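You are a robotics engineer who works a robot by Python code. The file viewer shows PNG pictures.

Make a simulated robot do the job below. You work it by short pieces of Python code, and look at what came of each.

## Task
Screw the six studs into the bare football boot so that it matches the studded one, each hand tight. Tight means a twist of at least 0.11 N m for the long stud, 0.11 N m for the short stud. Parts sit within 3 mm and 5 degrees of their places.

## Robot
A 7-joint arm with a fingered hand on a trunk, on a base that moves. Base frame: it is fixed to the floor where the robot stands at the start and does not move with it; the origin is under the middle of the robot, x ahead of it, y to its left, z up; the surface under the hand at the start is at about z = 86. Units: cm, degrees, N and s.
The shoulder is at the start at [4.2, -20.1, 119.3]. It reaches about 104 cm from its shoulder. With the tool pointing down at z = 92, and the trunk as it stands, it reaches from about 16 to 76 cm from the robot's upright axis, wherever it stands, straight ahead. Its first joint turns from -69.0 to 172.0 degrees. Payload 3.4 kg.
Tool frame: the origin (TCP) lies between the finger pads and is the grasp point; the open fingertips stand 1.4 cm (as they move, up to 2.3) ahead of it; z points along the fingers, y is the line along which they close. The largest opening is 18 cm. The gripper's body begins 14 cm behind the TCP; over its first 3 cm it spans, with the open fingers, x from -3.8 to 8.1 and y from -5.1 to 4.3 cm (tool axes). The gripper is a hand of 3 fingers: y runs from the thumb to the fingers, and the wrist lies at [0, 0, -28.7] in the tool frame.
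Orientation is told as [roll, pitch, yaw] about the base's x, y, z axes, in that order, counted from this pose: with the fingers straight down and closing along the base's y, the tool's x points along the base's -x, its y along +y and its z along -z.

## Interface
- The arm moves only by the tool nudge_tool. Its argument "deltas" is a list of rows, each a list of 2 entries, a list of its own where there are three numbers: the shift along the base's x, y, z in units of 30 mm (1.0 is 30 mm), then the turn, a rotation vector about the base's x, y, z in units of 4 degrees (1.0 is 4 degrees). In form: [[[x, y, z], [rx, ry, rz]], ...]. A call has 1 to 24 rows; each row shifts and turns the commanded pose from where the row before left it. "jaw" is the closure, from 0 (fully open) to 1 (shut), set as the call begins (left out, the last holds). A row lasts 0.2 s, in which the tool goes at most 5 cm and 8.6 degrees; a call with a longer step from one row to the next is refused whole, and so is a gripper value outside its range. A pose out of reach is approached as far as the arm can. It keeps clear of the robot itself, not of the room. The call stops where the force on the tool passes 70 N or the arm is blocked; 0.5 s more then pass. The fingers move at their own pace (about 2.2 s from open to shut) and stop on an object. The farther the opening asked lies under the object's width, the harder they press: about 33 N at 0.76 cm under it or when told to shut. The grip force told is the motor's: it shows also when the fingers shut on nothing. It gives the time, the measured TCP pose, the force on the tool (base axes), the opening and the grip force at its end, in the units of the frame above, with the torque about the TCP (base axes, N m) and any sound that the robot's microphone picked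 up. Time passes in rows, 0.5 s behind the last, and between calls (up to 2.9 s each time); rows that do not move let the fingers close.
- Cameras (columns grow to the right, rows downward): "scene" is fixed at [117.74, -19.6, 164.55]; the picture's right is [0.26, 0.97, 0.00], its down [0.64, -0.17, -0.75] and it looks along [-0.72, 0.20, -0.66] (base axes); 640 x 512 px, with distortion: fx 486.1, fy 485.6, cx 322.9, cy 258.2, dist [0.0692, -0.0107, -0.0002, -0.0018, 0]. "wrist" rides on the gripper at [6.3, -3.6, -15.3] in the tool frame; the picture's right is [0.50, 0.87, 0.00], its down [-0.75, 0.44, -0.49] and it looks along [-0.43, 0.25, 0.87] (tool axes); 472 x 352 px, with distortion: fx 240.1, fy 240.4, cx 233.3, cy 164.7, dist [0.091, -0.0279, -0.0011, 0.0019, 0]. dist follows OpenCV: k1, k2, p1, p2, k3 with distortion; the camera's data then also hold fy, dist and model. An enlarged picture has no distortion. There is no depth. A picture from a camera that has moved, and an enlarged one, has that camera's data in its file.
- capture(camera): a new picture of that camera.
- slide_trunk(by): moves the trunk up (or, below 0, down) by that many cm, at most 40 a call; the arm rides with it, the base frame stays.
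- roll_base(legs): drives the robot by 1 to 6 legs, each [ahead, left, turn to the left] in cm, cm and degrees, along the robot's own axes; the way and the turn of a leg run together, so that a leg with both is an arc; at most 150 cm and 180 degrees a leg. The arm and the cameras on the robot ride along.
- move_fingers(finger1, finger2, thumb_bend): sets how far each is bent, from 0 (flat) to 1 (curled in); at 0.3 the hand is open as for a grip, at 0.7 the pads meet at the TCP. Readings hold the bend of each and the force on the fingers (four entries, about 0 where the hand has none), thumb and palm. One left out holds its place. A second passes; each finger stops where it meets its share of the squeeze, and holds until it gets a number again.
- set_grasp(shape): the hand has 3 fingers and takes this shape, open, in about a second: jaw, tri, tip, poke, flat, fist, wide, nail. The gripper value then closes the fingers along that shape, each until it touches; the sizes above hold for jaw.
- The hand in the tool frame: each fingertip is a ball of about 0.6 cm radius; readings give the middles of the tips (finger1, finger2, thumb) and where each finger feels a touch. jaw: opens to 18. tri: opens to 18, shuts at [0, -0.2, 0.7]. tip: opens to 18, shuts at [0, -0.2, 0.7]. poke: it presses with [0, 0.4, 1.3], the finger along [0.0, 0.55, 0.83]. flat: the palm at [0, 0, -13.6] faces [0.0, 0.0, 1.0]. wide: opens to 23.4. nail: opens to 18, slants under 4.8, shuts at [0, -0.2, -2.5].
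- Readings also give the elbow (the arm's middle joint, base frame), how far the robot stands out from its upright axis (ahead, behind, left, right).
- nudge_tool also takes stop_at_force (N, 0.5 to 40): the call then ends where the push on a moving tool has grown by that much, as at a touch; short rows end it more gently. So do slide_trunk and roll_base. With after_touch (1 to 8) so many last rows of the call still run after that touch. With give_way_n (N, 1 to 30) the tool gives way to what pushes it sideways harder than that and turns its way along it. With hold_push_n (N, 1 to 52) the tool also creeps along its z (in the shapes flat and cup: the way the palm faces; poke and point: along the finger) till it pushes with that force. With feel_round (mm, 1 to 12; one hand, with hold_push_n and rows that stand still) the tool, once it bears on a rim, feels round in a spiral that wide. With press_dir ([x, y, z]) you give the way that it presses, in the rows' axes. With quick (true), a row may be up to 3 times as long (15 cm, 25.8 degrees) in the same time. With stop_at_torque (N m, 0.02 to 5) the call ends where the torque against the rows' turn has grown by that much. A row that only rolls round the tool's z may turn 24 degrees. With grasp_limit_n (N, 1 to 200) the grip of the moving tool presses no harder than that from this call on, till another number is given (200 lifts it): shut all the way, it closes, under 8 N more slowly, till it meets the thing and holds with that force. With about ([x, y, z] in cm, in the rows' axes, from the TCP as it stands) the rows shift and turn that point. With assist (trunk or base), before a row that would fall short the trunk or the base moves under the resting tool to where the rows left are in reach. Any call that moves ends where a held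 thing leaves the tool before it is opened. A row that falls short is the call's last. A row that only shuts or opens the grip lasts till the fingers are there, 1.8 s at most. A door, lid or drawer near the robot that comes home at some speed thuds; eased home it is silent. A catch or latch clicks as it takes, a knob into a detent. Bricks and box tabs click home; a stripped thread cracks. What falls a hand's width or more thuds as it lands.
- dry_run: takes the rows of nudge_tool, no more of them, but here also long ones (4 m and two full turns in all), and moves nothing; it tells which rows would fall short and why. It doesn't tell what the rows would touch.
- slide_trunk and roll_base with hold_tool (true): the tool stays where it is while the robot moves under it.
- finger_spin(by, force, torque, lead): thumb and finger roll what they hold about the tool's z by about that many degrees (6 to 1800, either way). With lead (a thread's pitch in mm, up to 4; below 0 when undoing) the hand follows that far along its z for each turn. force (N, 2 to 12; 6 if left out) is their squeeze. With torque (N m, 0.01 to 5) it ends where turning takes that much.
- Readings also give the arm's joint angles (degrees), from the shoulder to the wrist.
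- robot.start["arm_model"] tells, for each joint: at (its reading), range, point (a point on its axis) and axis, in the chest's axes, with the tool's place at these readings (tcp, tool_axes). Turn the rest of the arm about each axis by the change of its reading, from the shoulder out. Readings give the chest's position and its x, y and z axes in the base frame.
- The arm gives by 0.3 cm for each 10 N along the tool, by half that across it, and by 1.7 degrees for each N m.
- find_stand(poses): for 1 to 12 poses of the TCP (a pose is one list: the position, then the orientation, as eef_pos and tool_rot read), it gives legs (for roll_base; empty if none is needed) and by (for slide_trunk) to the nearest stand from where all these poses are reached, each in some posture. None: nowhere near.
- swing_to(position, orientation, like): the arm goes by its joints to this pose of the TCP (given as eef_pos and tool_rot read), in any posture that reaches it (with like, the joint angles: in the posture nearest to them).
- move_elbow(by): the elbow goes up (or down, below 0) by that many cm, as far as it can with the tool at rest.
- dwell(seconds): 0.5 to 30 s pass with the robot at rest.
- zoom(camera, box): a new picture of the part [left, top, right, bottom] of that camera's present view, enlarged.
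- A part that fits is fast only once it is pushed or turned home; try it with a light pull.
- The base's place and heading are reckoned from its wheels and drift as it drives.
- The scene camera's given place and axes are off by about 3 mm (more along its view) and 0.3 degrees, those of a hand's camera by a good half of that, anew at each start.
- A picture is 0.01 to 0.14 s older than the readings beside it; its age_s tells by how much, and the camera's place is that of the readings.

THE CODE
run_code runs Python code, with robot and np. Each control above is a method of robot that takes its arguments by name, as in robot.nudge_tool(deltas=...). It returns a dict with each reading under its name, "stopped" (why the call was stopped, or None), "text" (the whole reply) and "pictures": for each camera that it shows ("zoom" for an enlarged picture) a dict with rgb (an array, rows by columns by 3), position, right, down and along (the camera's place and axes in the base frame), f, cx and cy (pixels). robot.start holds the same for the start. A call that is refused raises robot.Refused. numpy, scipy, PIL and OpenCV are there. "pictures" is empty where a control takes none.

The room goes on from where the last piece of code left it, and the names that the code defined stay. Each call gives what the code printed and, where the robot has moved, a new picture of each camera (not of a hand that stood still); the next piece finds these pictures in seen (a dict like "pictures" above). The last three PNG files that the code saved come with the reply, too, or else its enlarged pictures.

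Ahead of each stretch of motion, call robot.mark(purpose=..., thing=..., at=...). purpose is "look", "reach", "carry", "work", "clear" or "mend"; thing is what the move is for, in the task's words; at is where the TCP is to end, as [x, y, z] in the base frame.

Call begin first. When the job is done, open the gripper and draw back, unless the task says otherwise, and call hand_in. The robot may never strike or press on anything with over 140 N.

Request:
begin()

```text
The code runs in /workdir/runs/start0.
clock: 0.0
eef_pos: [44.05, 2.81, 126.65]
tool_rot: [0.0, -0.1, 0.0]
wrist_force: [0.5, -0.1, -1.0]
wrist_torque: [0.03, 0.02, 0.02]
opening: 17.99
gripper_force: 0.0
shape: jaw
bend: [0.3, 0.3, 0.3]
finger forces: [0.0, 0.0, 0.0, 0.0, 0.0, 0.0]
fingertips: [[8.3, 4.78, 0.68], [-8.33, 4.8, 0.65], [0.01, -9.6, 0.73]]
joint angles: [124.4, 15.8, -79.8, 74.5, -64.2, 114.4, 157.0]
elbow: [36.54, -27.85, 138.81]
trunk travel left (down, up): [-30.0, 24.2]
robot x, y, heading: [-0.32, -0.09, -0.4]
stands out: [55.2, 25.5, 23.7, 35.7]
chest position: [0.8, -0.23, 119.65]
chest axes: [[0.9982, 0.0001, -0.0605], [0.0, 1.0, 0.0025], [0.0605, -0.0025, 0.9982]]
at 0 s; pictures: scene, wrist
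```

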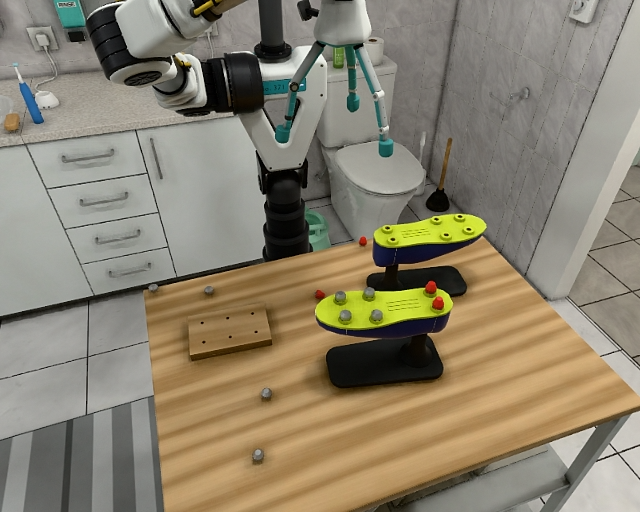

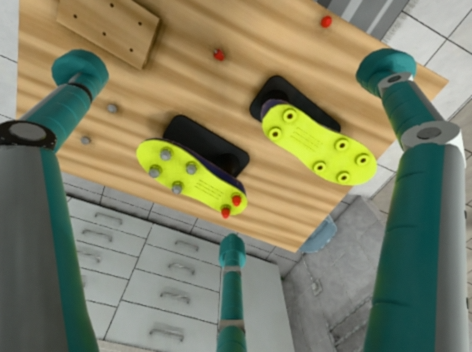

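```python
import numpy as np, cv2
from PIL import Image
print(robot.start.keys())
for k,v in robot.start.items():
    if k not in('pictures','text'): print(k, v)
for c,p in robot.start['pictures'].items():
    print(c,{k:v for k,v in p.items() if k!='rgb'})
z1=robot.zoom(camera='scene',box=[300,195,500,355])
z2=robot.zoom(camera='scene',box=[130,255,350,431])
z3=robot.zoom(camera='scene',box=[210,370,330,466])
print({k:v for k,v in z1['pictures']['zoom'].items() if k!='rgb'}, z1['pictures']['zoom']['rgb'].shape)
```

```text
dict_keys(['stopped', 'text', 'clock', 'eef_pos', 'tool_rot', 'wrist_force', 'wrist_torque', 'opening', 'gripper_force', 'shape', 'bend', 'finger forces', 'fingertips', 'joint angles', 'elbow', 'trunk travel left (down, up)', 'robot x, y, heading', 'stands out', 'chest position', 'chest axes', 'pictures', 'arm_model'])
stopped None
clock 0.0
eef_pos [44.05, 2.81, 126.65]
tool_rot [0.0, -0.1, 0.0]
wrist_force [0.5, -0.1, -1.0]
wrist_torque [0.03, 0.02, 0.02]
opening 17.99
gripper_force 0.0
shape jaw
bend [0.3, 0.3, 0.3]
finger forces [0.0, 0.0, 0.0, 0.0, 0.0, 0.0]
fingertips [[8.3, 4.78, 0.68], [-8.33, 4.8, 0.65], [0.01, -9.6, 0.73]]
joint angles [124.4, 15.8, -79.8, 74.5, -64.2, 114.4, 157.0]
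elbow [36.54, -27.85, 138.81]
trunk travel left (down, up) [-30.0, 24.2]
robot x, y, heading [-0.32, -0.09, -0.4]
stands out [55.2, 25.5, 23.7, 35.7]
chest position [0.8, -0.23, 119.65]
chest axes [[0.9982, 0.0001, -0.0605], [0.0, 1.0, 0.0025], [0.0605, -0.0025, 0.9982]]
arm_model {'at': [124.37, 15.83, -79.8, 74.5, -64.21, 114.38, 157.02], 'range': [[-66.0, 170.0], [-23.0, 147.0], [-147.0, 147.0], [2.0, 144.0], [-164.0, 164.0], [-115.0, 115.0], [-172.0, 172.0]], 'point': [[3.38, -12.31, -0.17], [3.38, -19.8, -0.15], [12.62, -22.94, 6.02], [34.58, -27.21, 21.37], [40.75, -19.32, 27.62], [42.72, 3.58, 37.59], [43.0, 3.55, 32.1]], 'axis': [[-0.0001, -1.0, 0.0025], [0.5551, -0.0021, -0.8318], [0.8002, -0.2717, 0.5347], [-0.5865, -0.1684, 0.7922], [0.3345, 0.8405, 0.4263], [-0.9194, 0.3904, -0.0484], [0.0506, -0.0048, -0.9987]], 'slides': [False, False, False, False, False, False, False], 'tcp': [44.18, 3.44, 8.91], 'tool_axes': [[-0.9987, 0.0001, -0.0506], [0.0003, 1.0, -0.0048], [0.0506, -0.0048, -0.9987]]}
scene {'position': array([117.74, -19.6 , 164.55]), 'right': array([0.2604, 0.9655, 0.    ]), 'down': array([ 0.638 , -0.172 , -0.7506]), 'along': array([-0.7247,  0.1954, -0.6608]), 'f': 486.1, 'cx': 322.9, 'cy': 258.2, 'fy': 485.6, 'dist': array([ 0.0692, -0.0107, -0.0002, -0.0018,  0.    ]), 'model': 'radial', 'age_s': 0.077}
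wrist {'position': array([ 37.78,  -0.85, 141.91]), 'right': array([-0.5015,  0.8651,  0.0012]), 'down': array([0.7528, 0.4356, 0.4935]), 'along': array([ 0.4264,  0.2483, -0.8698]), 'f': 240.1, 'cx': 233.3, 'cy': 164.7, 'fy': 240.4, 'dist': array([ 0.091 , -0.0279, -0.0011,  0.0019,  0.    ]), 'model': 'radial', 'age_s': 0.033}
{'position': array([117.74, -19.6 , 164.55]), 'right': array([0.2604, 0.9655, 0.    ]), 'down': array([ 0.638 , -0.172 , -0.7506]), 'along': array([-0.7247,  0.1954, -0.6608]), 'f': 1557.6, 'cx': 74.7, 'cy': 202.2, 'age_s': 0.077} (512, 640, 3)
at 0 s; pictures: 002_zoom.png, 003_zoom.png, 004_zoom.png
```

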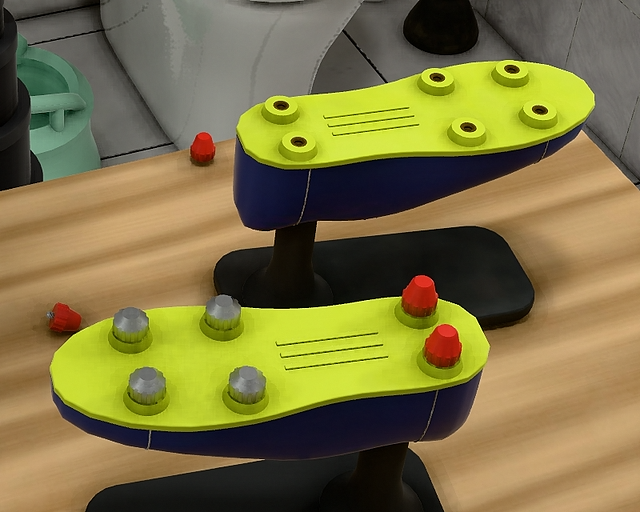

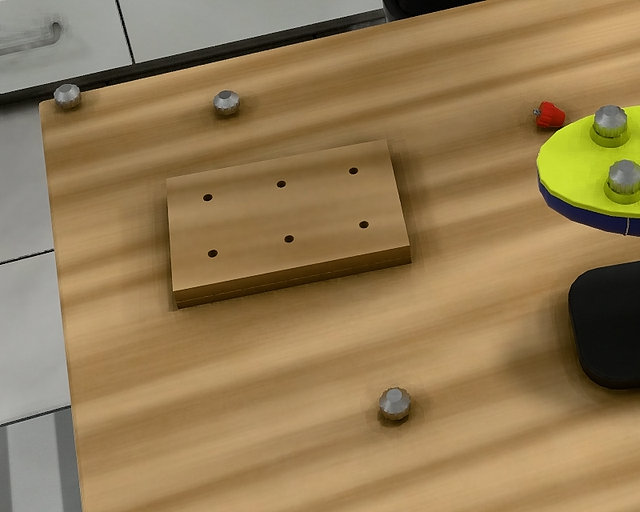

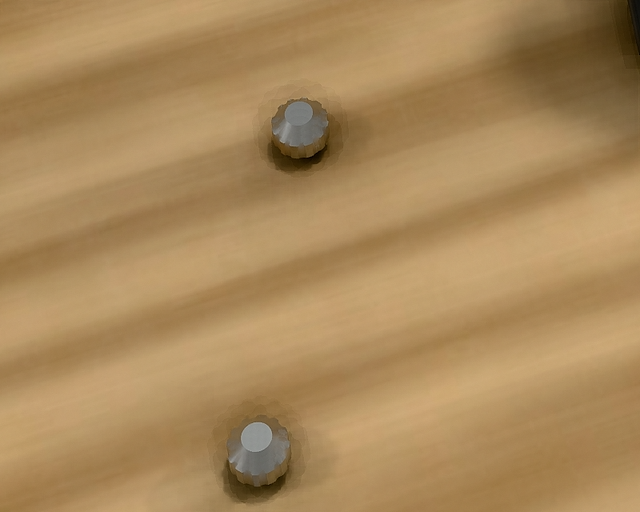

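```python
def zm(cam,cx,cy,w=80):
    H,W=(512,640) if cam=='scene' else (352,472)
    h=w*H/W
    r=robot.zoom(camera=cam,box=[cx-w/2,cy-h/2,cx+w/2,cy+h/2])
    return r['pictures']['zoom']
P={}
for n,(u,v) in dict(g1=(153,288),g2=(209,290),g3=(266,394),g4=(258,456),r1=(363,241),r2=(320,294)).items():
    P[n]=zm('scene',u,v,50)
    print(n,P[n]['f'],P[n]['cx'],P[n]['cy'],P[n]['rgb'].shape)
im=np.vstack([np.hstack([P[n]['rgb'] for n in ('g1','g2','g3')]),np.hstack([P[n]['rgb'] for n in ('g4','r1','r2')])])
Image.fromarray(im).save('a.png')
W={}
for n,(u,v) in dict(g3=(113,108),g4=(86,140),r1=(326,21),r2=(218,54),b1=(192,180),b2=(318,143)).items():
    W[n]=zm('wrist',u,v,50 if n[0]!='b' else 140)
    print(n,W[n]['f'],W[n]['cx'],W[n]['cy'],W[n]['rgb'].shape)
im=np.vstack([np.hstack([W[n]['rgb'] for n in ('g3','g4','r1')]),np.hstack([W[n]['rgb'] for n in ('r2','b1','b2')])])
Image.fromarray(im).save('b.png')
```

```text
g1 6249.1 2480.6 -124.5 (512, 640, 3)
g2 6236.6 1772.5 -150.7 (512, 640, 3)
g3 6254.1 1046.1 -1481.4 (512, 640, 3)
g4 6284.2 1146.5 -2271.8 (512, 640, 3)
r1 6224.3 -193.1 476.4 (512, 640, 3)
r2 6224.3 356.5 -202.3 (512, 640, 3)
g3 2295.5 1359.5 703.9 (351, 472, 3)
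g4 2311.0 1614.6 406.1 (351, 472, 3)
r1 2354.7 -635.9 1527.1 (351, 472, 3)
r2 2295.7 380.6 1210.9 (351, 472, 3)
b1 813.2 373.0 124.2 (351, 472, 3)
b2 813.8 -41.9 247.5 (351, 472, 3)
at 0 s; pictures: a.png, b.png
```

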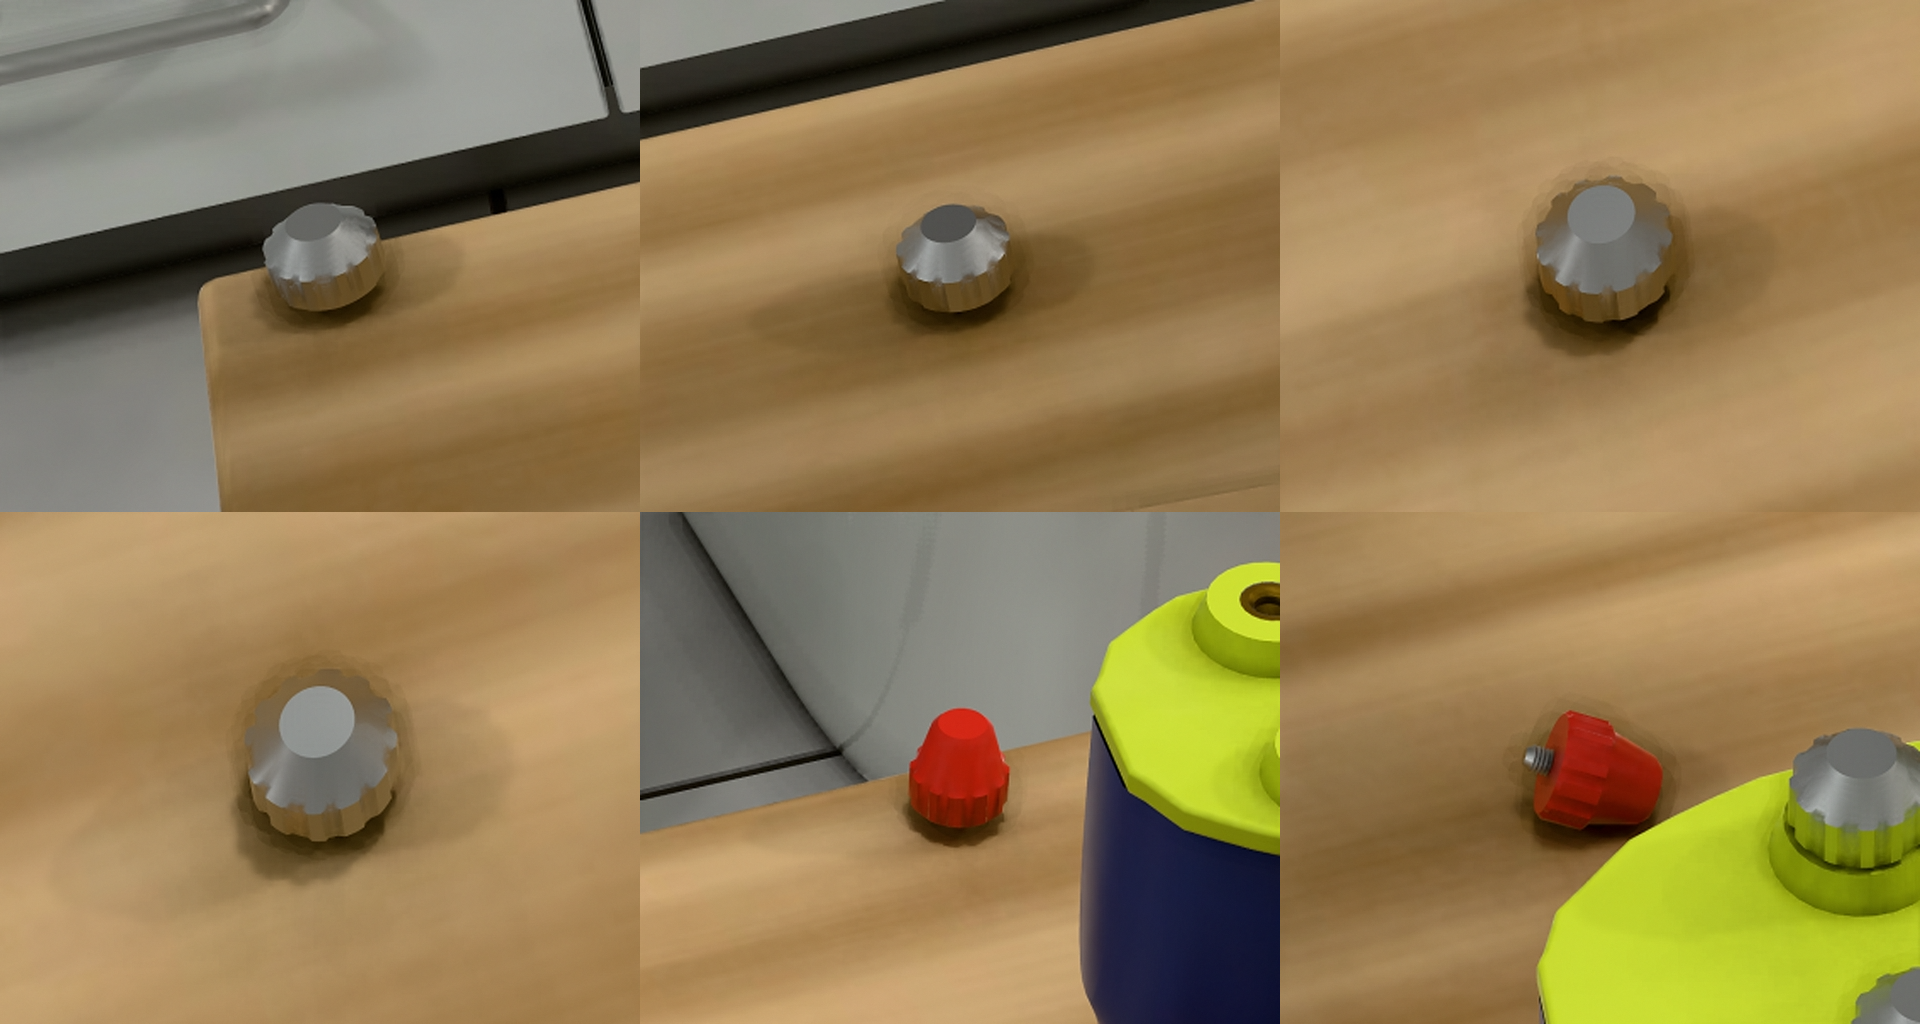

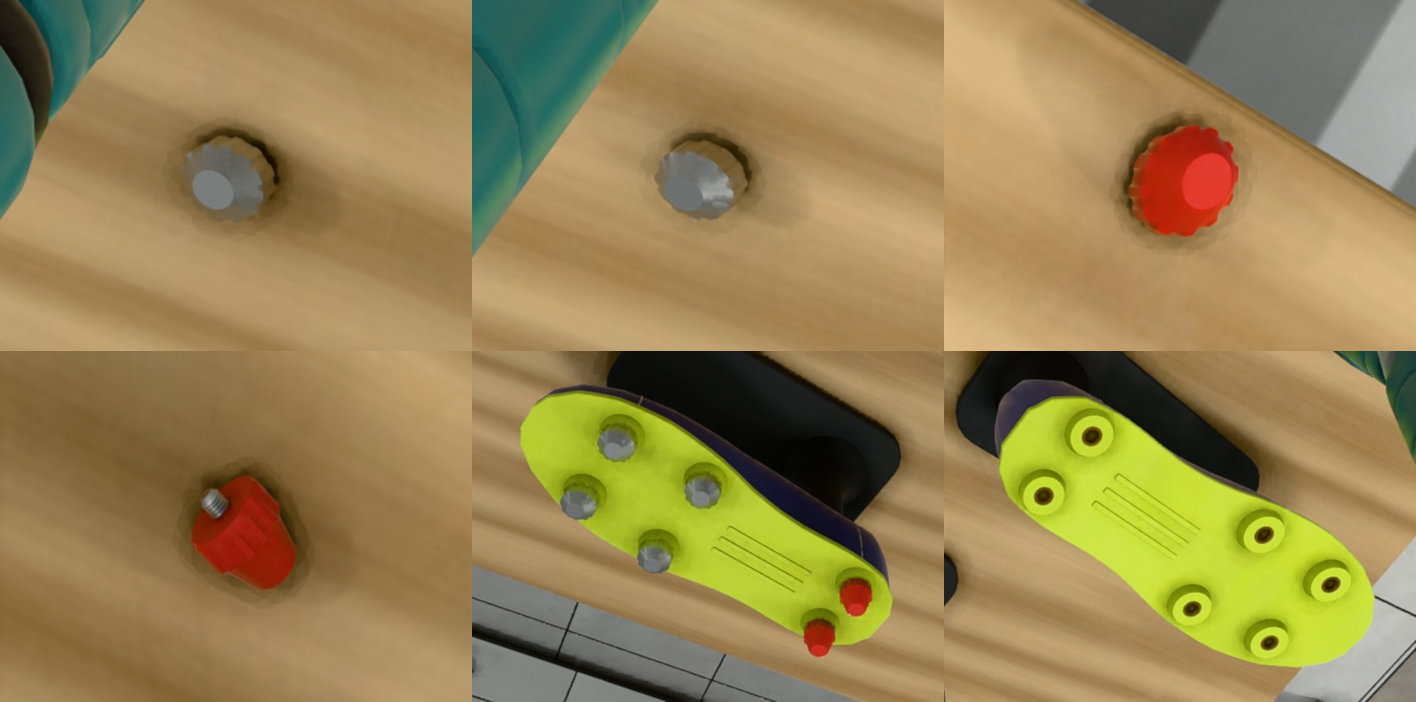

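```python
def ray(p,u,v):
    f=p['f']; fy=p.get('fy',f)
    if 'dist' in p and p['dist'] is not None:
        K=np.array([[f,0,p['cx']],[0,fy,p['cy']],[0,0,1.]])
        x,y=cv2.undistortPoints(np.array([[[u,v]]],float),K,np.array(p['dist'],float))[0,0]
    else:
        x,y=(u-p['cx'])/f,(v-p['cy'])/fy
    d=np.array(p['along'])+x*np.array(p['right'])+y*np.array(p['down'])
    return np.array(p['position'],float),d/np.linalg.norm(d)
def proj(p,X):
    X=np.atleast_2d(np.array(X,float))-p['position']
    c=np.stack([X@p['right'],X@p['down'],X@p['along']],1)
    f=p['f']; fy=p.get('fy',f)
    K=np.array([[f,0,p['cx']],[0,fy,p['cy']],[0,0,1.]])
    d=np.array(p['dist'],float) if 'dist' in p else np.zeros(5)
    return cv2.projectPoints(c,np.zeros(3),np.zeros(3),K,d)[0][:,0]
def tri(*rs):
    A=np.zeros((3,3));b=np.zeros(3)
    for o,d in rs:
        M=np.eye(3)-np.outer(d,d);A+=M;b+=M@o
    X=np.linalg.solve(A,b)
    return X,[float(np.linalg.norm(np.cross(X-o,d))) for o,d in rs]
def onz(p,u,v,z):
    o,d=ray(p,u,v);return o+d*(z-o[2])/d[2]
np.set_printoptions(precision=2,suppress=True)
tops=dict(g3=((1601-1280,213),(213,189)),g4=((317,721-512),(684-472,193)),r1=((961-640,723-512),(1207-944,180)))
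for n,(a,b) in tops.items(): print(n,tri(ray(P[n],*a),ray(W[n],*b)))
print('r2 thread tip',tri(ray(P['r2'],1529-1280,759-512),ray(W['r2'],210,497-351)))
S1=z1['pictures']['zoom']
hs=dict(h1=((281,105),(1092,435)),h2=((298,142),(1044,495)),f1=((437,77),(1264,534)),f2=((468,127),(1192,608)),f3=((511,69),(1331,584)),f4=((540,110),(1269,642)))
for n,(a,b) in hs.items(): print(n,tri(ray(S1,*a),ray(W['b2'],b[0]-944,b[1]-351)))
B1=zm('scene',430,232,125); Image.fromarray(B1['rgb']).resize((1280,1024),Image.LANCZOS).save('a.png')
B2=zm('scene',385,305,150); Image.fromarray(B2['rgb']).resize((1280,1024),Image.LANCZOS).save('b.png')
B3=zm('wrist',108,40,120); Image.fromarray(B3['rgb']).resize((944,702),Image.LANCZOS).save('c.png')
```

```text
g3 (array([ 65.9 , -16.37,  87.62]), [0.055891165001398825, 0.055891165001411114])
g4 (array([ 76.97, -19.61,  87.63]), [0.017096201599445346, 0.017096201599451796])
r1 (array([28.6 , 14.75, 87.79]), [0.12231751673273053, 0.12231751673272391])
r2 thread tip (array([43.53, -1.65, 86.91]), [0.10909690931100159, 0.10909690931100809])
h1 (array([ 44.2 ,  13.95, 102.68]), [0.10191393752586268, 0.10191393752585642])
h2 (array([ 48.03,  13.68, 102.68]), [0.058709625845606524, 0.058709625845615634])
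f1 (array([ 44.  ,  25.08, 102.63]), [0.042631924654874184, 0.042631924654887444])
f2 (array([ 49.44,  24.69, 102.69]), [0.02894275685331467, 0.02894275685331497])
f3 (array([ 44.43,  30.29, 102.63]), [0.013835519800754535, 0.013835519800779112])
f4 (array([ 48.99,  29.99, 102.65]), [0.0174110209039804, 0.017411020904002747])
Traceback (most recent call last):
  File "code3", line 35, in <module>
    B3=zm('wrist',108,40,120); Image.fromarray(B3['rgb']).resize((944,702),Image.LANCZOS).save('c.png')
  File "code2", line 5, in zm
    r=robot.zoom(camera=cam,box=[cx-w/2,cy-h/2,cx+w/2,cy+h/2])
Refused: -4.745762711864408 is not a number from 0 to 352
at 0 s; pictures: a.png, b.png
```

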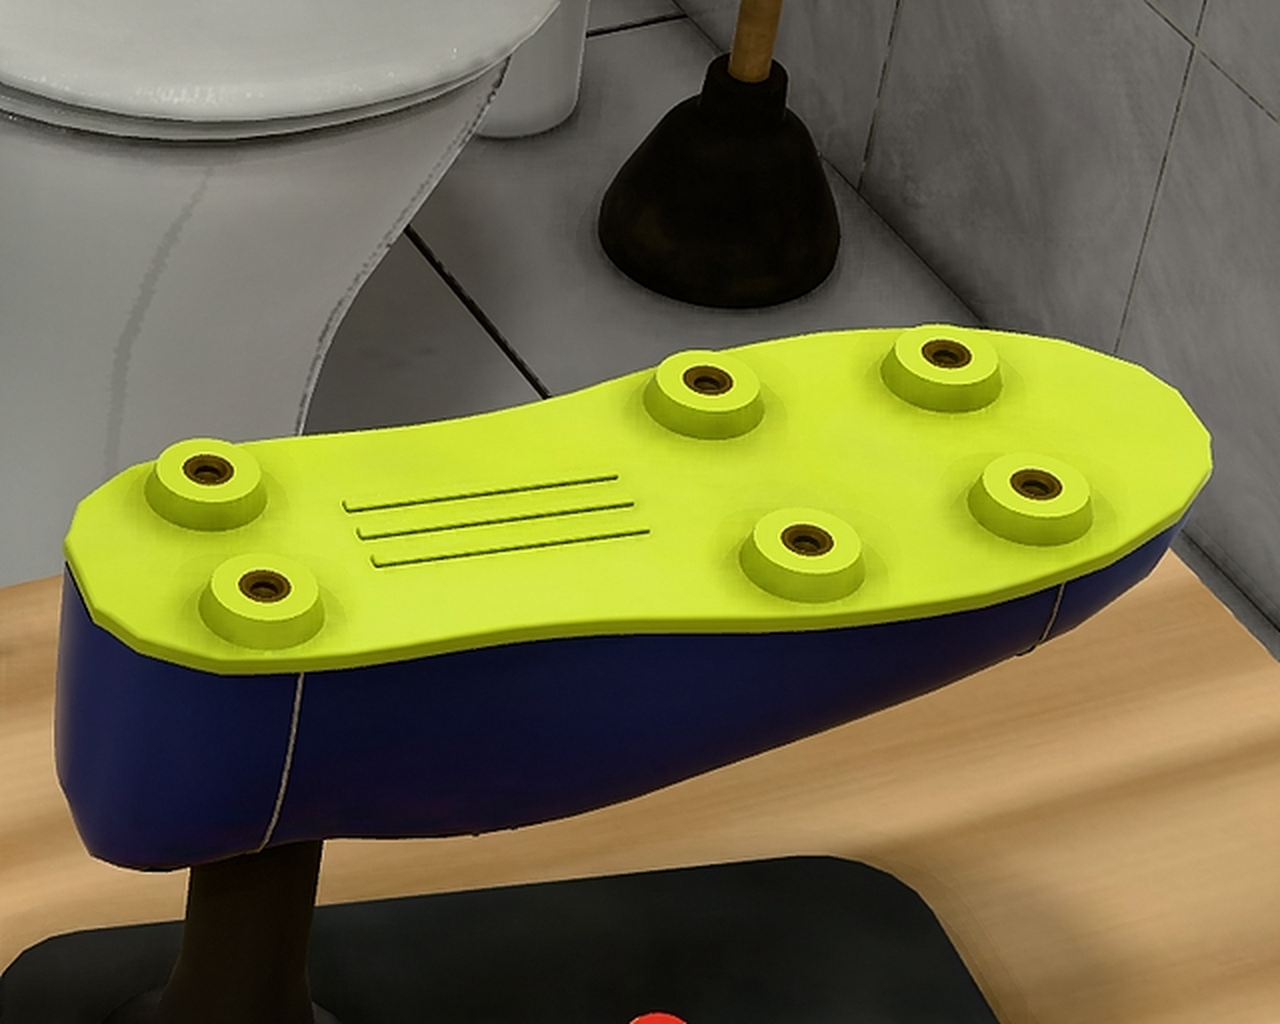

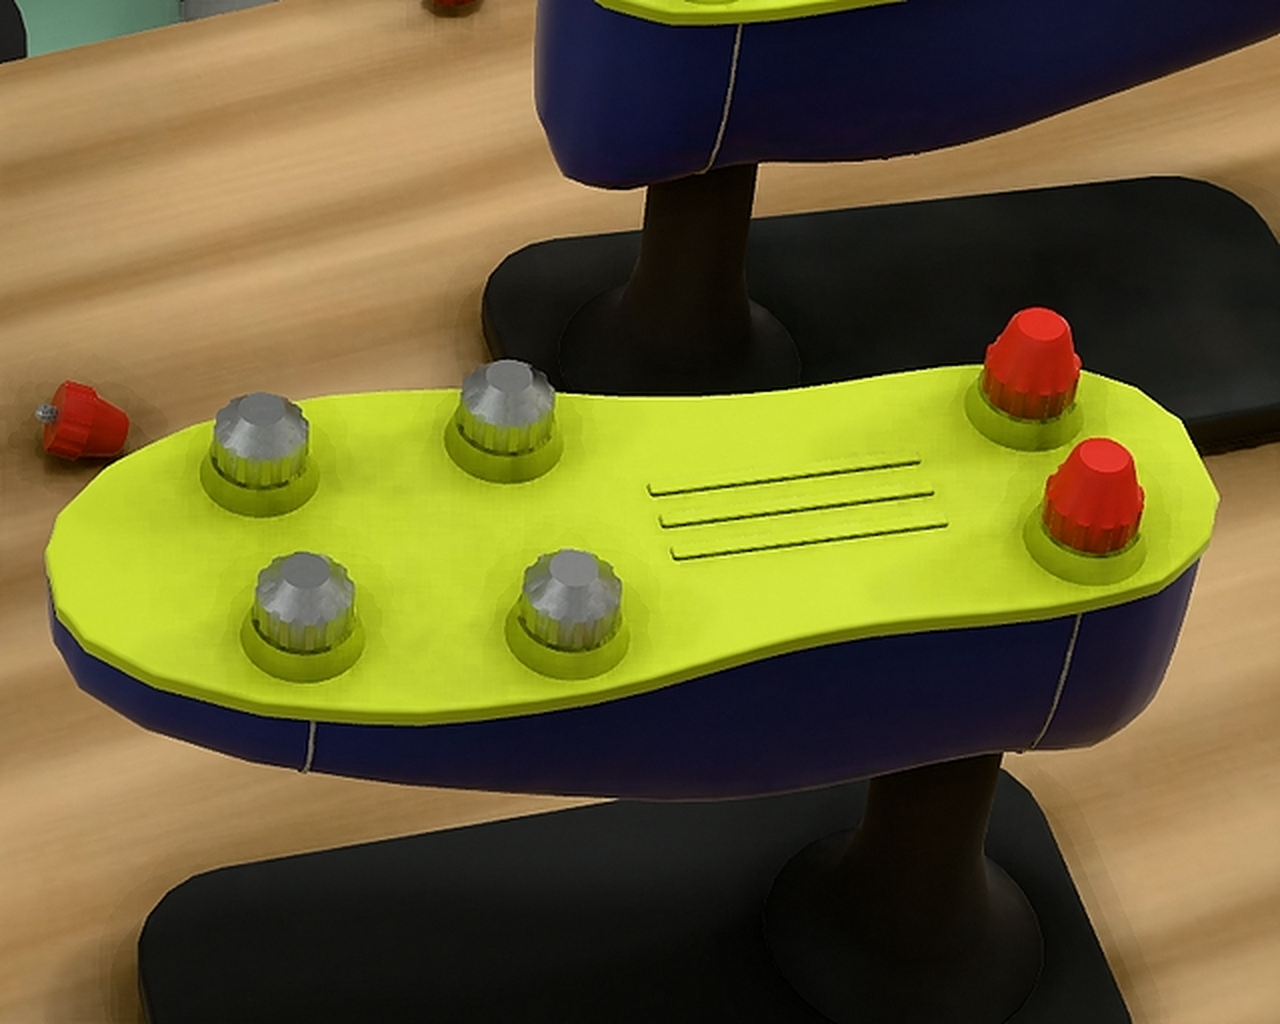

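```python
F1=zm('scene',335,105,160); Image.fromarray(F1['rgb']).resize((1280,1024),Image.LANCZOS).save('a.png')
B3=zm('wrist',108,46,120)
BS=zm('scene',230,332,100)
Image.fromarray(np.hstack([cv2.resize(B3['rgb'],(944,702),interpolation=cv2.INTER_CUBIC),cv2.resize(BS['rgb'],(877,702),interpolation=cv2.INTER_CUBIC)])).save('b.png')
R2s=zm('scene',320,294,20);R2w=zm('wrist',219,55,20);R1s=zm('scene',363,241,20)
Image.fromarray(np.hstack([R2s['rgb'],np.pad(R2w['rgb'],((0,512-R2w['rgb'].shape[0]),(0,0),(0,0))),R1s['rgb']])).save('c.png')
print(R2s['f'],R2w['f'],R1s['f'])
```

```text
7842.6 3722.9 7842.6
at 0 s; pictures: a.png, b.png, c.png
```

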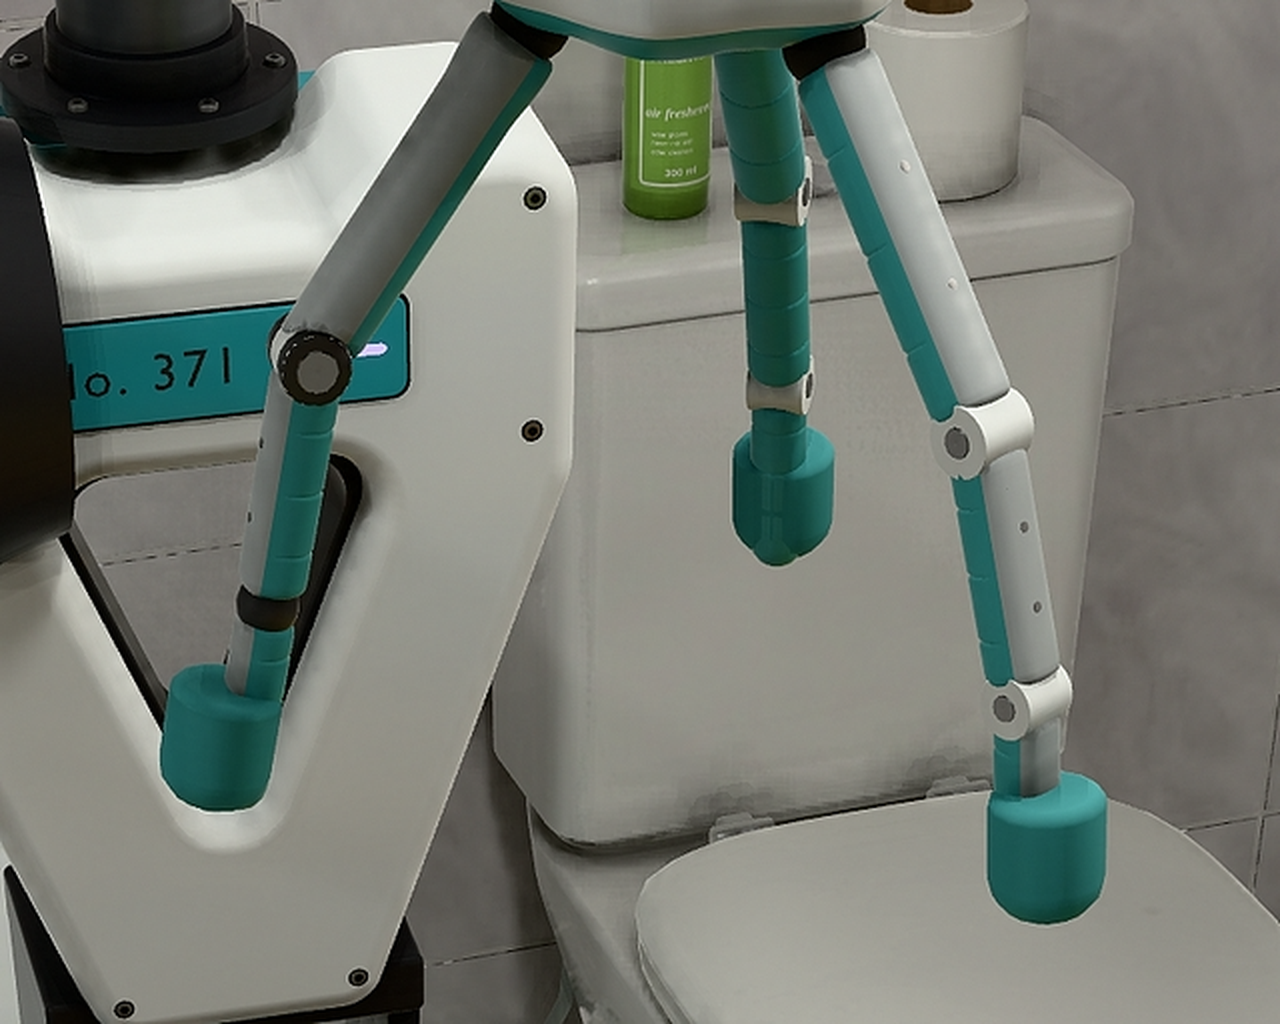

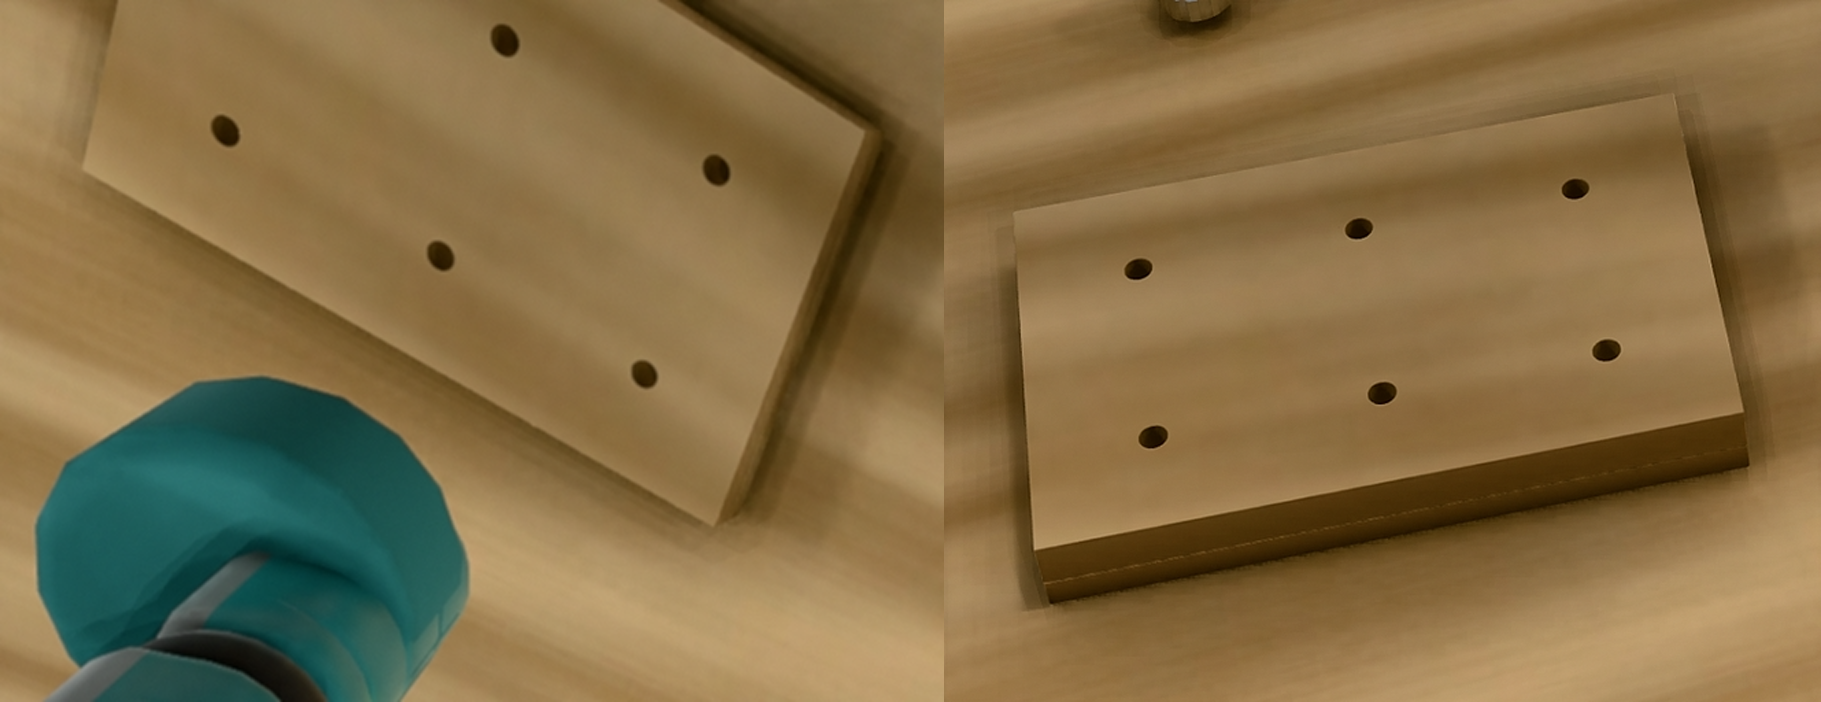

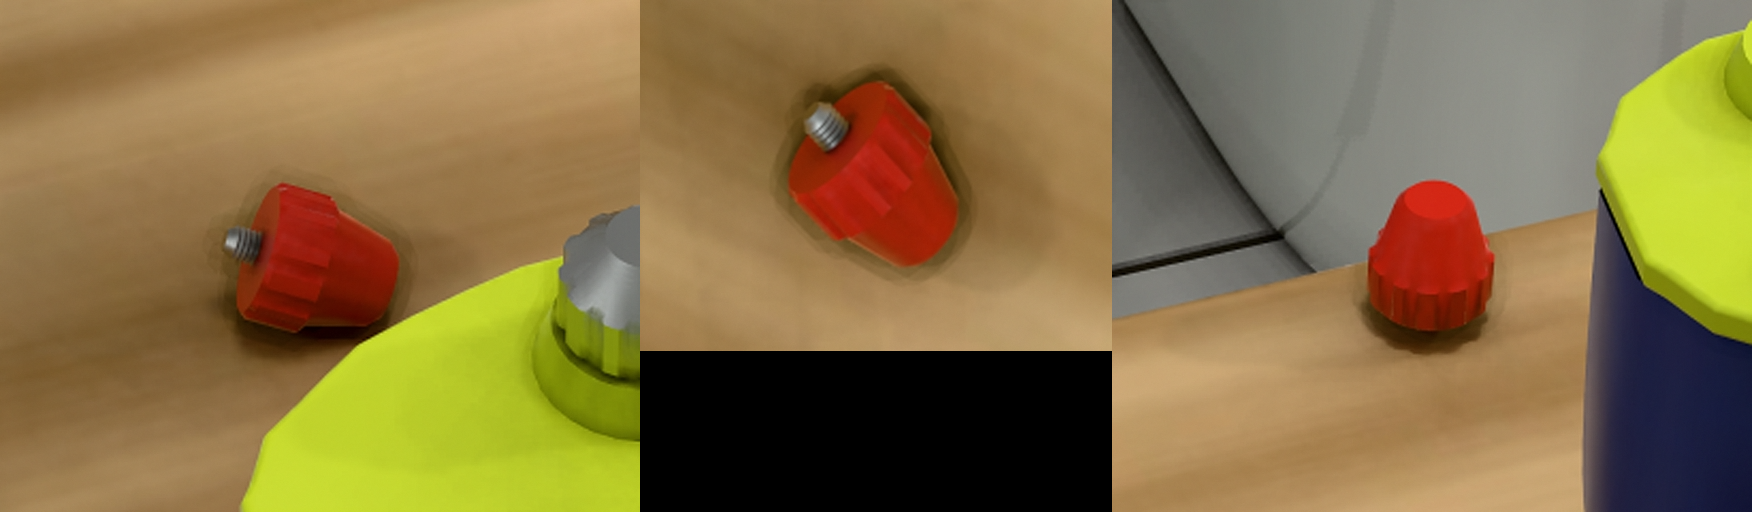

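```python
from scipy.spatial.transform import Rotation as Rot
from scipy.optimize import least_squares
from scipy import ndimage as ndi
R0=np.diag([-1.,1,-1])
def Rtool(rpy): return Rot.from_euler('xyz',rpy,degrees=True).as_matrix()@R0
def rpy_of(R): return Rot.from_matrix(R@R0.T).as_euler('xyz',degrees=True)
def zat(cam,X,w,p=None):
    p=p or robot.capture(camera=cam)['pictures'][cam]
    u,v=proj(p,X)[0]
    H,Wd=(512,640) if cam=='scene' else (352,472)
    h=w*H/Wd
    u=min(max(u,w/2),Wd-w/2);v=min(max(v,h/2),H-h/2)
    z=zm(cam,float(u),float(v),w); z['cam']=cam
    return z
def blob(p,X,kind,rad):
    u,v=proj(p,X)[0]; im=p['rgb'].astype(float)
    dep=(np.array(X)-p['position'])@p['along']; r=rad*p['f']/dep
    g=cv2.GaussianBlur(im[...,1],(0,0),0.8)
    yy,xx=np.mgrid[:g.shape[0],:g.shape[1]]
    win=(xx-u)**2+(yy-v)**2<(2.2*r)**2
    hi=np.percentile(g[win],75); lo=np.percentile(g[win],6)
    th=lo+0.55*(hi-lo)
    m=ndi.binary_fill_holes((g<th)&win)
    lab,n=ndi.label(m)
    best=None
    for i in range(1,n+1):
        mm=lab==i
        if mm.sum()<0.8*r*r: continue
        c=np.array([xx[mm].mean(),yy[mm].mean()]); d=np.hypot(c[0]-u,c[1]-v)
        if best is None or d<best[0]: best=(d,c,mm)
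    cs,_=cv2.findContours(best[2].astype(np.uint8),cv2.RETR_EXTERNAL,cv2.CHAIN_APPROX_NONE)
    e=cv2.fitEllipse(max(cs,key=len))
    return best[1],np.array(e[1])*dep/p['f']
PT={n:tri(ray(S1,*a),ray(W['b2'],b[0]-944,b[1]-351))[0] for n,(a,b) in hs.items()}
bh=dict(b1=((1138,269),None),b2=((1358,229),(505,40)),b3=((1575,189),(716,170)),b4=((1153,437),(225,130)),b5=((1382,393),(440,256)),b6=((1606,350),(644,374)))
k=640/877
for n,(a,b) in bh.items():
    if b: PT[n],e=tri(ray(BS,(a[0]-944)*k,a[1]*k),ray(B3,b[0]/2,b[1]/2)); print(n,PT[n],e)
OBS=[]
ps=robot.start['pictures']['scene'];pw=robot.start['pictures']['wrist']
def addobs(n,p,uv,sig=None):
    cam=p['cam']
    xy=np.array([(uv[0]-p['cx'])/p['f'],(uv[1]-p['cy'])/p['f']])
    OBS.append(dict(n=n,cam=cam,o=np.array(p['position']),R=np.stack([p['right'],p['down'],p['along']],1),xy=xy,sig=sig or (0.00015 if cam=='scene' else 0.0005)))
for n in list(PT):
    for cam,pp in (('scene',ps),('wrist',pw)):
        z=zat(cam,PT[n],40,pp)
        try:
            c,sz=blob(z,PT[n],'dark',0.45 if n[0]!='b' else 0.3)
            addobs(n,z,c); print(n,cam,c,proj(z,PT[n])[0],sz)
        except Exception as e: print(n,cam,'fail',e)
Image.fromarray(z['rgb']).save('a.png')
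```

```text
b2 [ 46.62 -21.17  87.81] [0.10698709908757072, 0.10698709908757001]
b3 [ 46.69 -15.98  87.8 ] [0.11674210690953726, 0.1167421069095339]
b4 [ 51.76 -26.41  87.86] [0.09870654272790723, 0.09870654272790975]
b5 [ 51.83 -21.22  87.85] [0.09709201460569239, 0.09709201460569375]
b6 [ 51.89 -16.05  87.82] [0.09222112406735379, 0.09222112406734495]
h1 scene [329.05 253.25] [320.91 255.53] [0.61 1.03]
h1 wrist [230.26 174.02] [236.64 174.55] [0.93 1.06]
h2 scene [329.44 251.9 ] [321.21 256.27] [0.63 1.03]
h2 wrist [232.94 176.46] [237.05 175.52] [0.92 1.04]
f1 scene [324.14 254.33] [319.94 255.53] [0.59 1.04]
f1 wrist [235.73 177.46] [238.18 175.89] [0.84 1.1 ]
f2 scene [323.76 254.95] [320.09 255.88] [0.61 1.05]
f2 wrist [235.49 176.46] [237.12 174.74] [0.83 1.06]
f3 scene [323.55 256.48] [319.91 256.35] [0.58 1.05]
f3 wrist [237.89 178.44] [237.83 175.71] [0.8  1.11]
f4 scene [321.2  253.24] [320.66 255.63] [0.6  1.06]
f4 wrist [238.59 175.94] [237.68 174.12] [0.79 1.08]
b2 scene [330.15 256.22] [319.83 255.5 ] [0.47 0.65]
b2 wrist [231.66  66.19] [238.07  72.18] [0.61 0.79]
b3 scene [329.58 256.37] [319.29 255.5 ] [0.47 0.64]
b3 wrist [229.45 167.81] [235.09 174.08] [0.61 0.75]
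b4 scene [327.91 258.42] [318.89 256.19] [0.48 0.66]
b4 wrist [227.97 170.05] [234.   174.58] [0.58 0.8 ]
b5 scene [328.43 257.59] [319.5  255.39] [0.48 0.65]
b5 wrist [230.17 168.44] [234.99 174.13] [0.6  0.77]
b6 scene [328.19 257.12] [318.84 255.74] [0.49 0.64]
b6 wrist [230.08 169.36] [234.38 174.14] [0.6  0.73]
at 0 s; pictures: a.png
```

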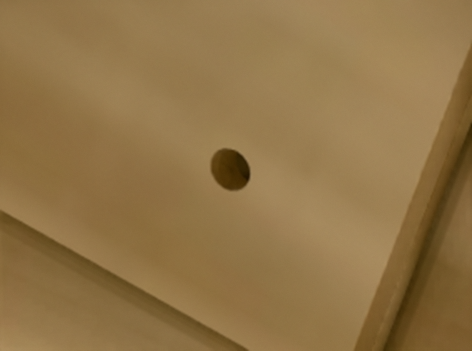

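```python
def sdpoly(Pp,V):
    d=np.full(Pp.shape[:-1],1e9); ins=np.zeros(Pp.shape[:-1],bool)
    for i in range(len(V)):
        a,b=V[i],V[(i+1)%len(V)]; e=b-a; w=Pp-a
        t=np.clip((w@e)/(e@e),0,1)
        d=np.minimum(d,np.linalg.norm(w-t[...,None]*e,axis=-1))
        c=((a[1]<=Pp[...,1])!=(b[1]<=Pp[...,1]))
        if abs(e[1])>1e-12:
            ins^=c&(Pp[...,0]<a[0]+(Pp[...,1]-a[1])*e[0]/e[1])
    return np.where(ins,-d,d)
def prof(Rc,hc,r1,rt,H):
    return np.array([[-Rc,0],[Rc,0],[Rc,hc],[r1,hc+1e-3],[rt,H],[-rt,H],[-r1,hc+1e-3],[-Rc,hc]],float)
def silres(o,D,c,a,V):
    t0=D@(c+a*0.8-o); ts=t0[:,None]+np.linspace(-2,2,161)[None]
    X=o+ts[...,None]*D[:,None,:]-c
    h=X@a; r=np.linalg.norm(X-h[...,None]*a,axis=-1)
    return sdpoly(np.stack([r,h],-1),V).min(1)
def redmask(p,uv):
    im=cv2.GaussianBlur(p['rgb'].astype(float),(0,0),1.0)
    s=im[...,1]/(im[...,0]+1)
    m=(s<0.45)&(im[...,0]>35)
    lab,n=ndi.label(m)
    cs=ndi.center_of_mass(m,lab,range(1,n+1)); sz=ndi.sum(m,lab,range(1,n+1))
    i=min([j for j in range(n) if sz[j]>300],key=lambda j:np.hypot(cs[j][1]-uv[0],cs[j][0]-uv[1]))
    return ndi.binary_fill_holes(lab==i+1)
def contour(m,step=3):
    cs,_=cv2.findContours(m.astype(np.uint8),cv2.RETR_EXTERNAL,cv2.CHAIN_APPROX_NONE)
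    return max(cs,key=len)[::step,0].astype(float)
def rays(p,C):
    D=p['along']+((C[:,0]-p['cx'])/p['f'])[:,None]*p['right']+((C[:,1]-p['cy'])/p['f'])[:,None]*p['down']
    return np.array(p['position']),D/np.linalg.norm(D,axis=1)[:,None]
def ax(az,el): return np.array([np.cos(el)*np.cos(az),np.cos(el)*np.sin(az),np.sin(el)])
R1w=zm('wrist',326,21,20)
V4=[(R1s,0),(R1w,0),(R2s,1),(R2w,1)]
CC=[contour(redmask(p,(p['rgb'].shape[1]/2,p['rgb'].shape[0]/2))) for p,_ in V4]
RR=[rays(p,C) for (p,_),C in zip(V4,CC)]
def res(x):
    V=prof(*x[:5]); out=[]
    for i,((p,j),(o,D)) in enumerate(zip(V4,RR)):
        c=x[5+3*j:8+3*j].copy(); a=np.array([0,0,1.]) if j==0 else ax(x[11],x[12])
        if i==1: c=c+x[13]*np.array([0.4,0.9,0])
        if i==3: c=c+x[14]*np.array([0.25,0.97,0])
        out.append(silres(o,D,c,a,V))
    return np.concatenate(out)
x0=np.array([1,0.8,0.9,0.5,1.9, 28.6,14.75,85.9, 43.6,-1.2,86.8, 1.4,-0.3,0,0])
s=least_squares(res,x0,loss='soft_l1',f_scale=0.02,diff_step=None)
np.set_printoptions(precision=3,suppress=True)
print(s.x,np.degrees(s.x[11:13]),np.std(s.fun))
xr=s.x.copy()
def drawstud(img,p,c,a,dims,col=(0,255,255),sc=1,thr=0.6):
    Rc,hc,r1,rt,H=dims
    e1=np.cross(a,[0.3,0.5,0.81]);e1/=np.linalg.norm(e1);e2=np.cross(a,e1)
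    th=np.linspace(0,2*np.pi,60)
    for r,h in ((Rc,0),(Rc,hc),(rt,H),(0.25,0),(0.2,-thr)):
        q=proj(p,c+h*a+r*(np.cos(th)[:,None]*e1+np.sin(th)[:,None]*e2))
        cv2.polylines(img,[np.round(((q+0.5)*sc-0.5)*16).astype(np.int32)],False,col,1,cv2.LINE_AA,4)
ims=[]
for i,(p,j) in enumerate(V4):
    im=p['rgb'].copy()
    c=xr[5+3*j:8+3*j].copy(); a=np.array([0,0,1.]) if j==0 else ax(xr[11],xr[12])
    if i==1: c=c+xr[13]*np.array([0.4,0.9,0])
    if i==3: c=c+xr[14]*np.array([0.25,0.97,0])
    im=cv2.resize(im,None,fx=2,fy=2,interpolation=cv2.INTER_CUBIC)
    drawstud(im,p,c,a,xr[:5],sc=2)
    h,w=im.shape[:2]; ims.append(im[h//2-240:h//2+240,w//2-240:w//2+240])
Image.fromarray(np.hstack(ims)).save('a.png')
```

```text
[ 0.947  0.748  0.877  0.574  1.784 28.698 14.868 86.007 43.72  -1.11
 86.808  1.278 -0.402 -0.247 -0.25 ] [ 73.246 -23.012] 0.06175344122311109
at 0 s; pictures: a.png
```

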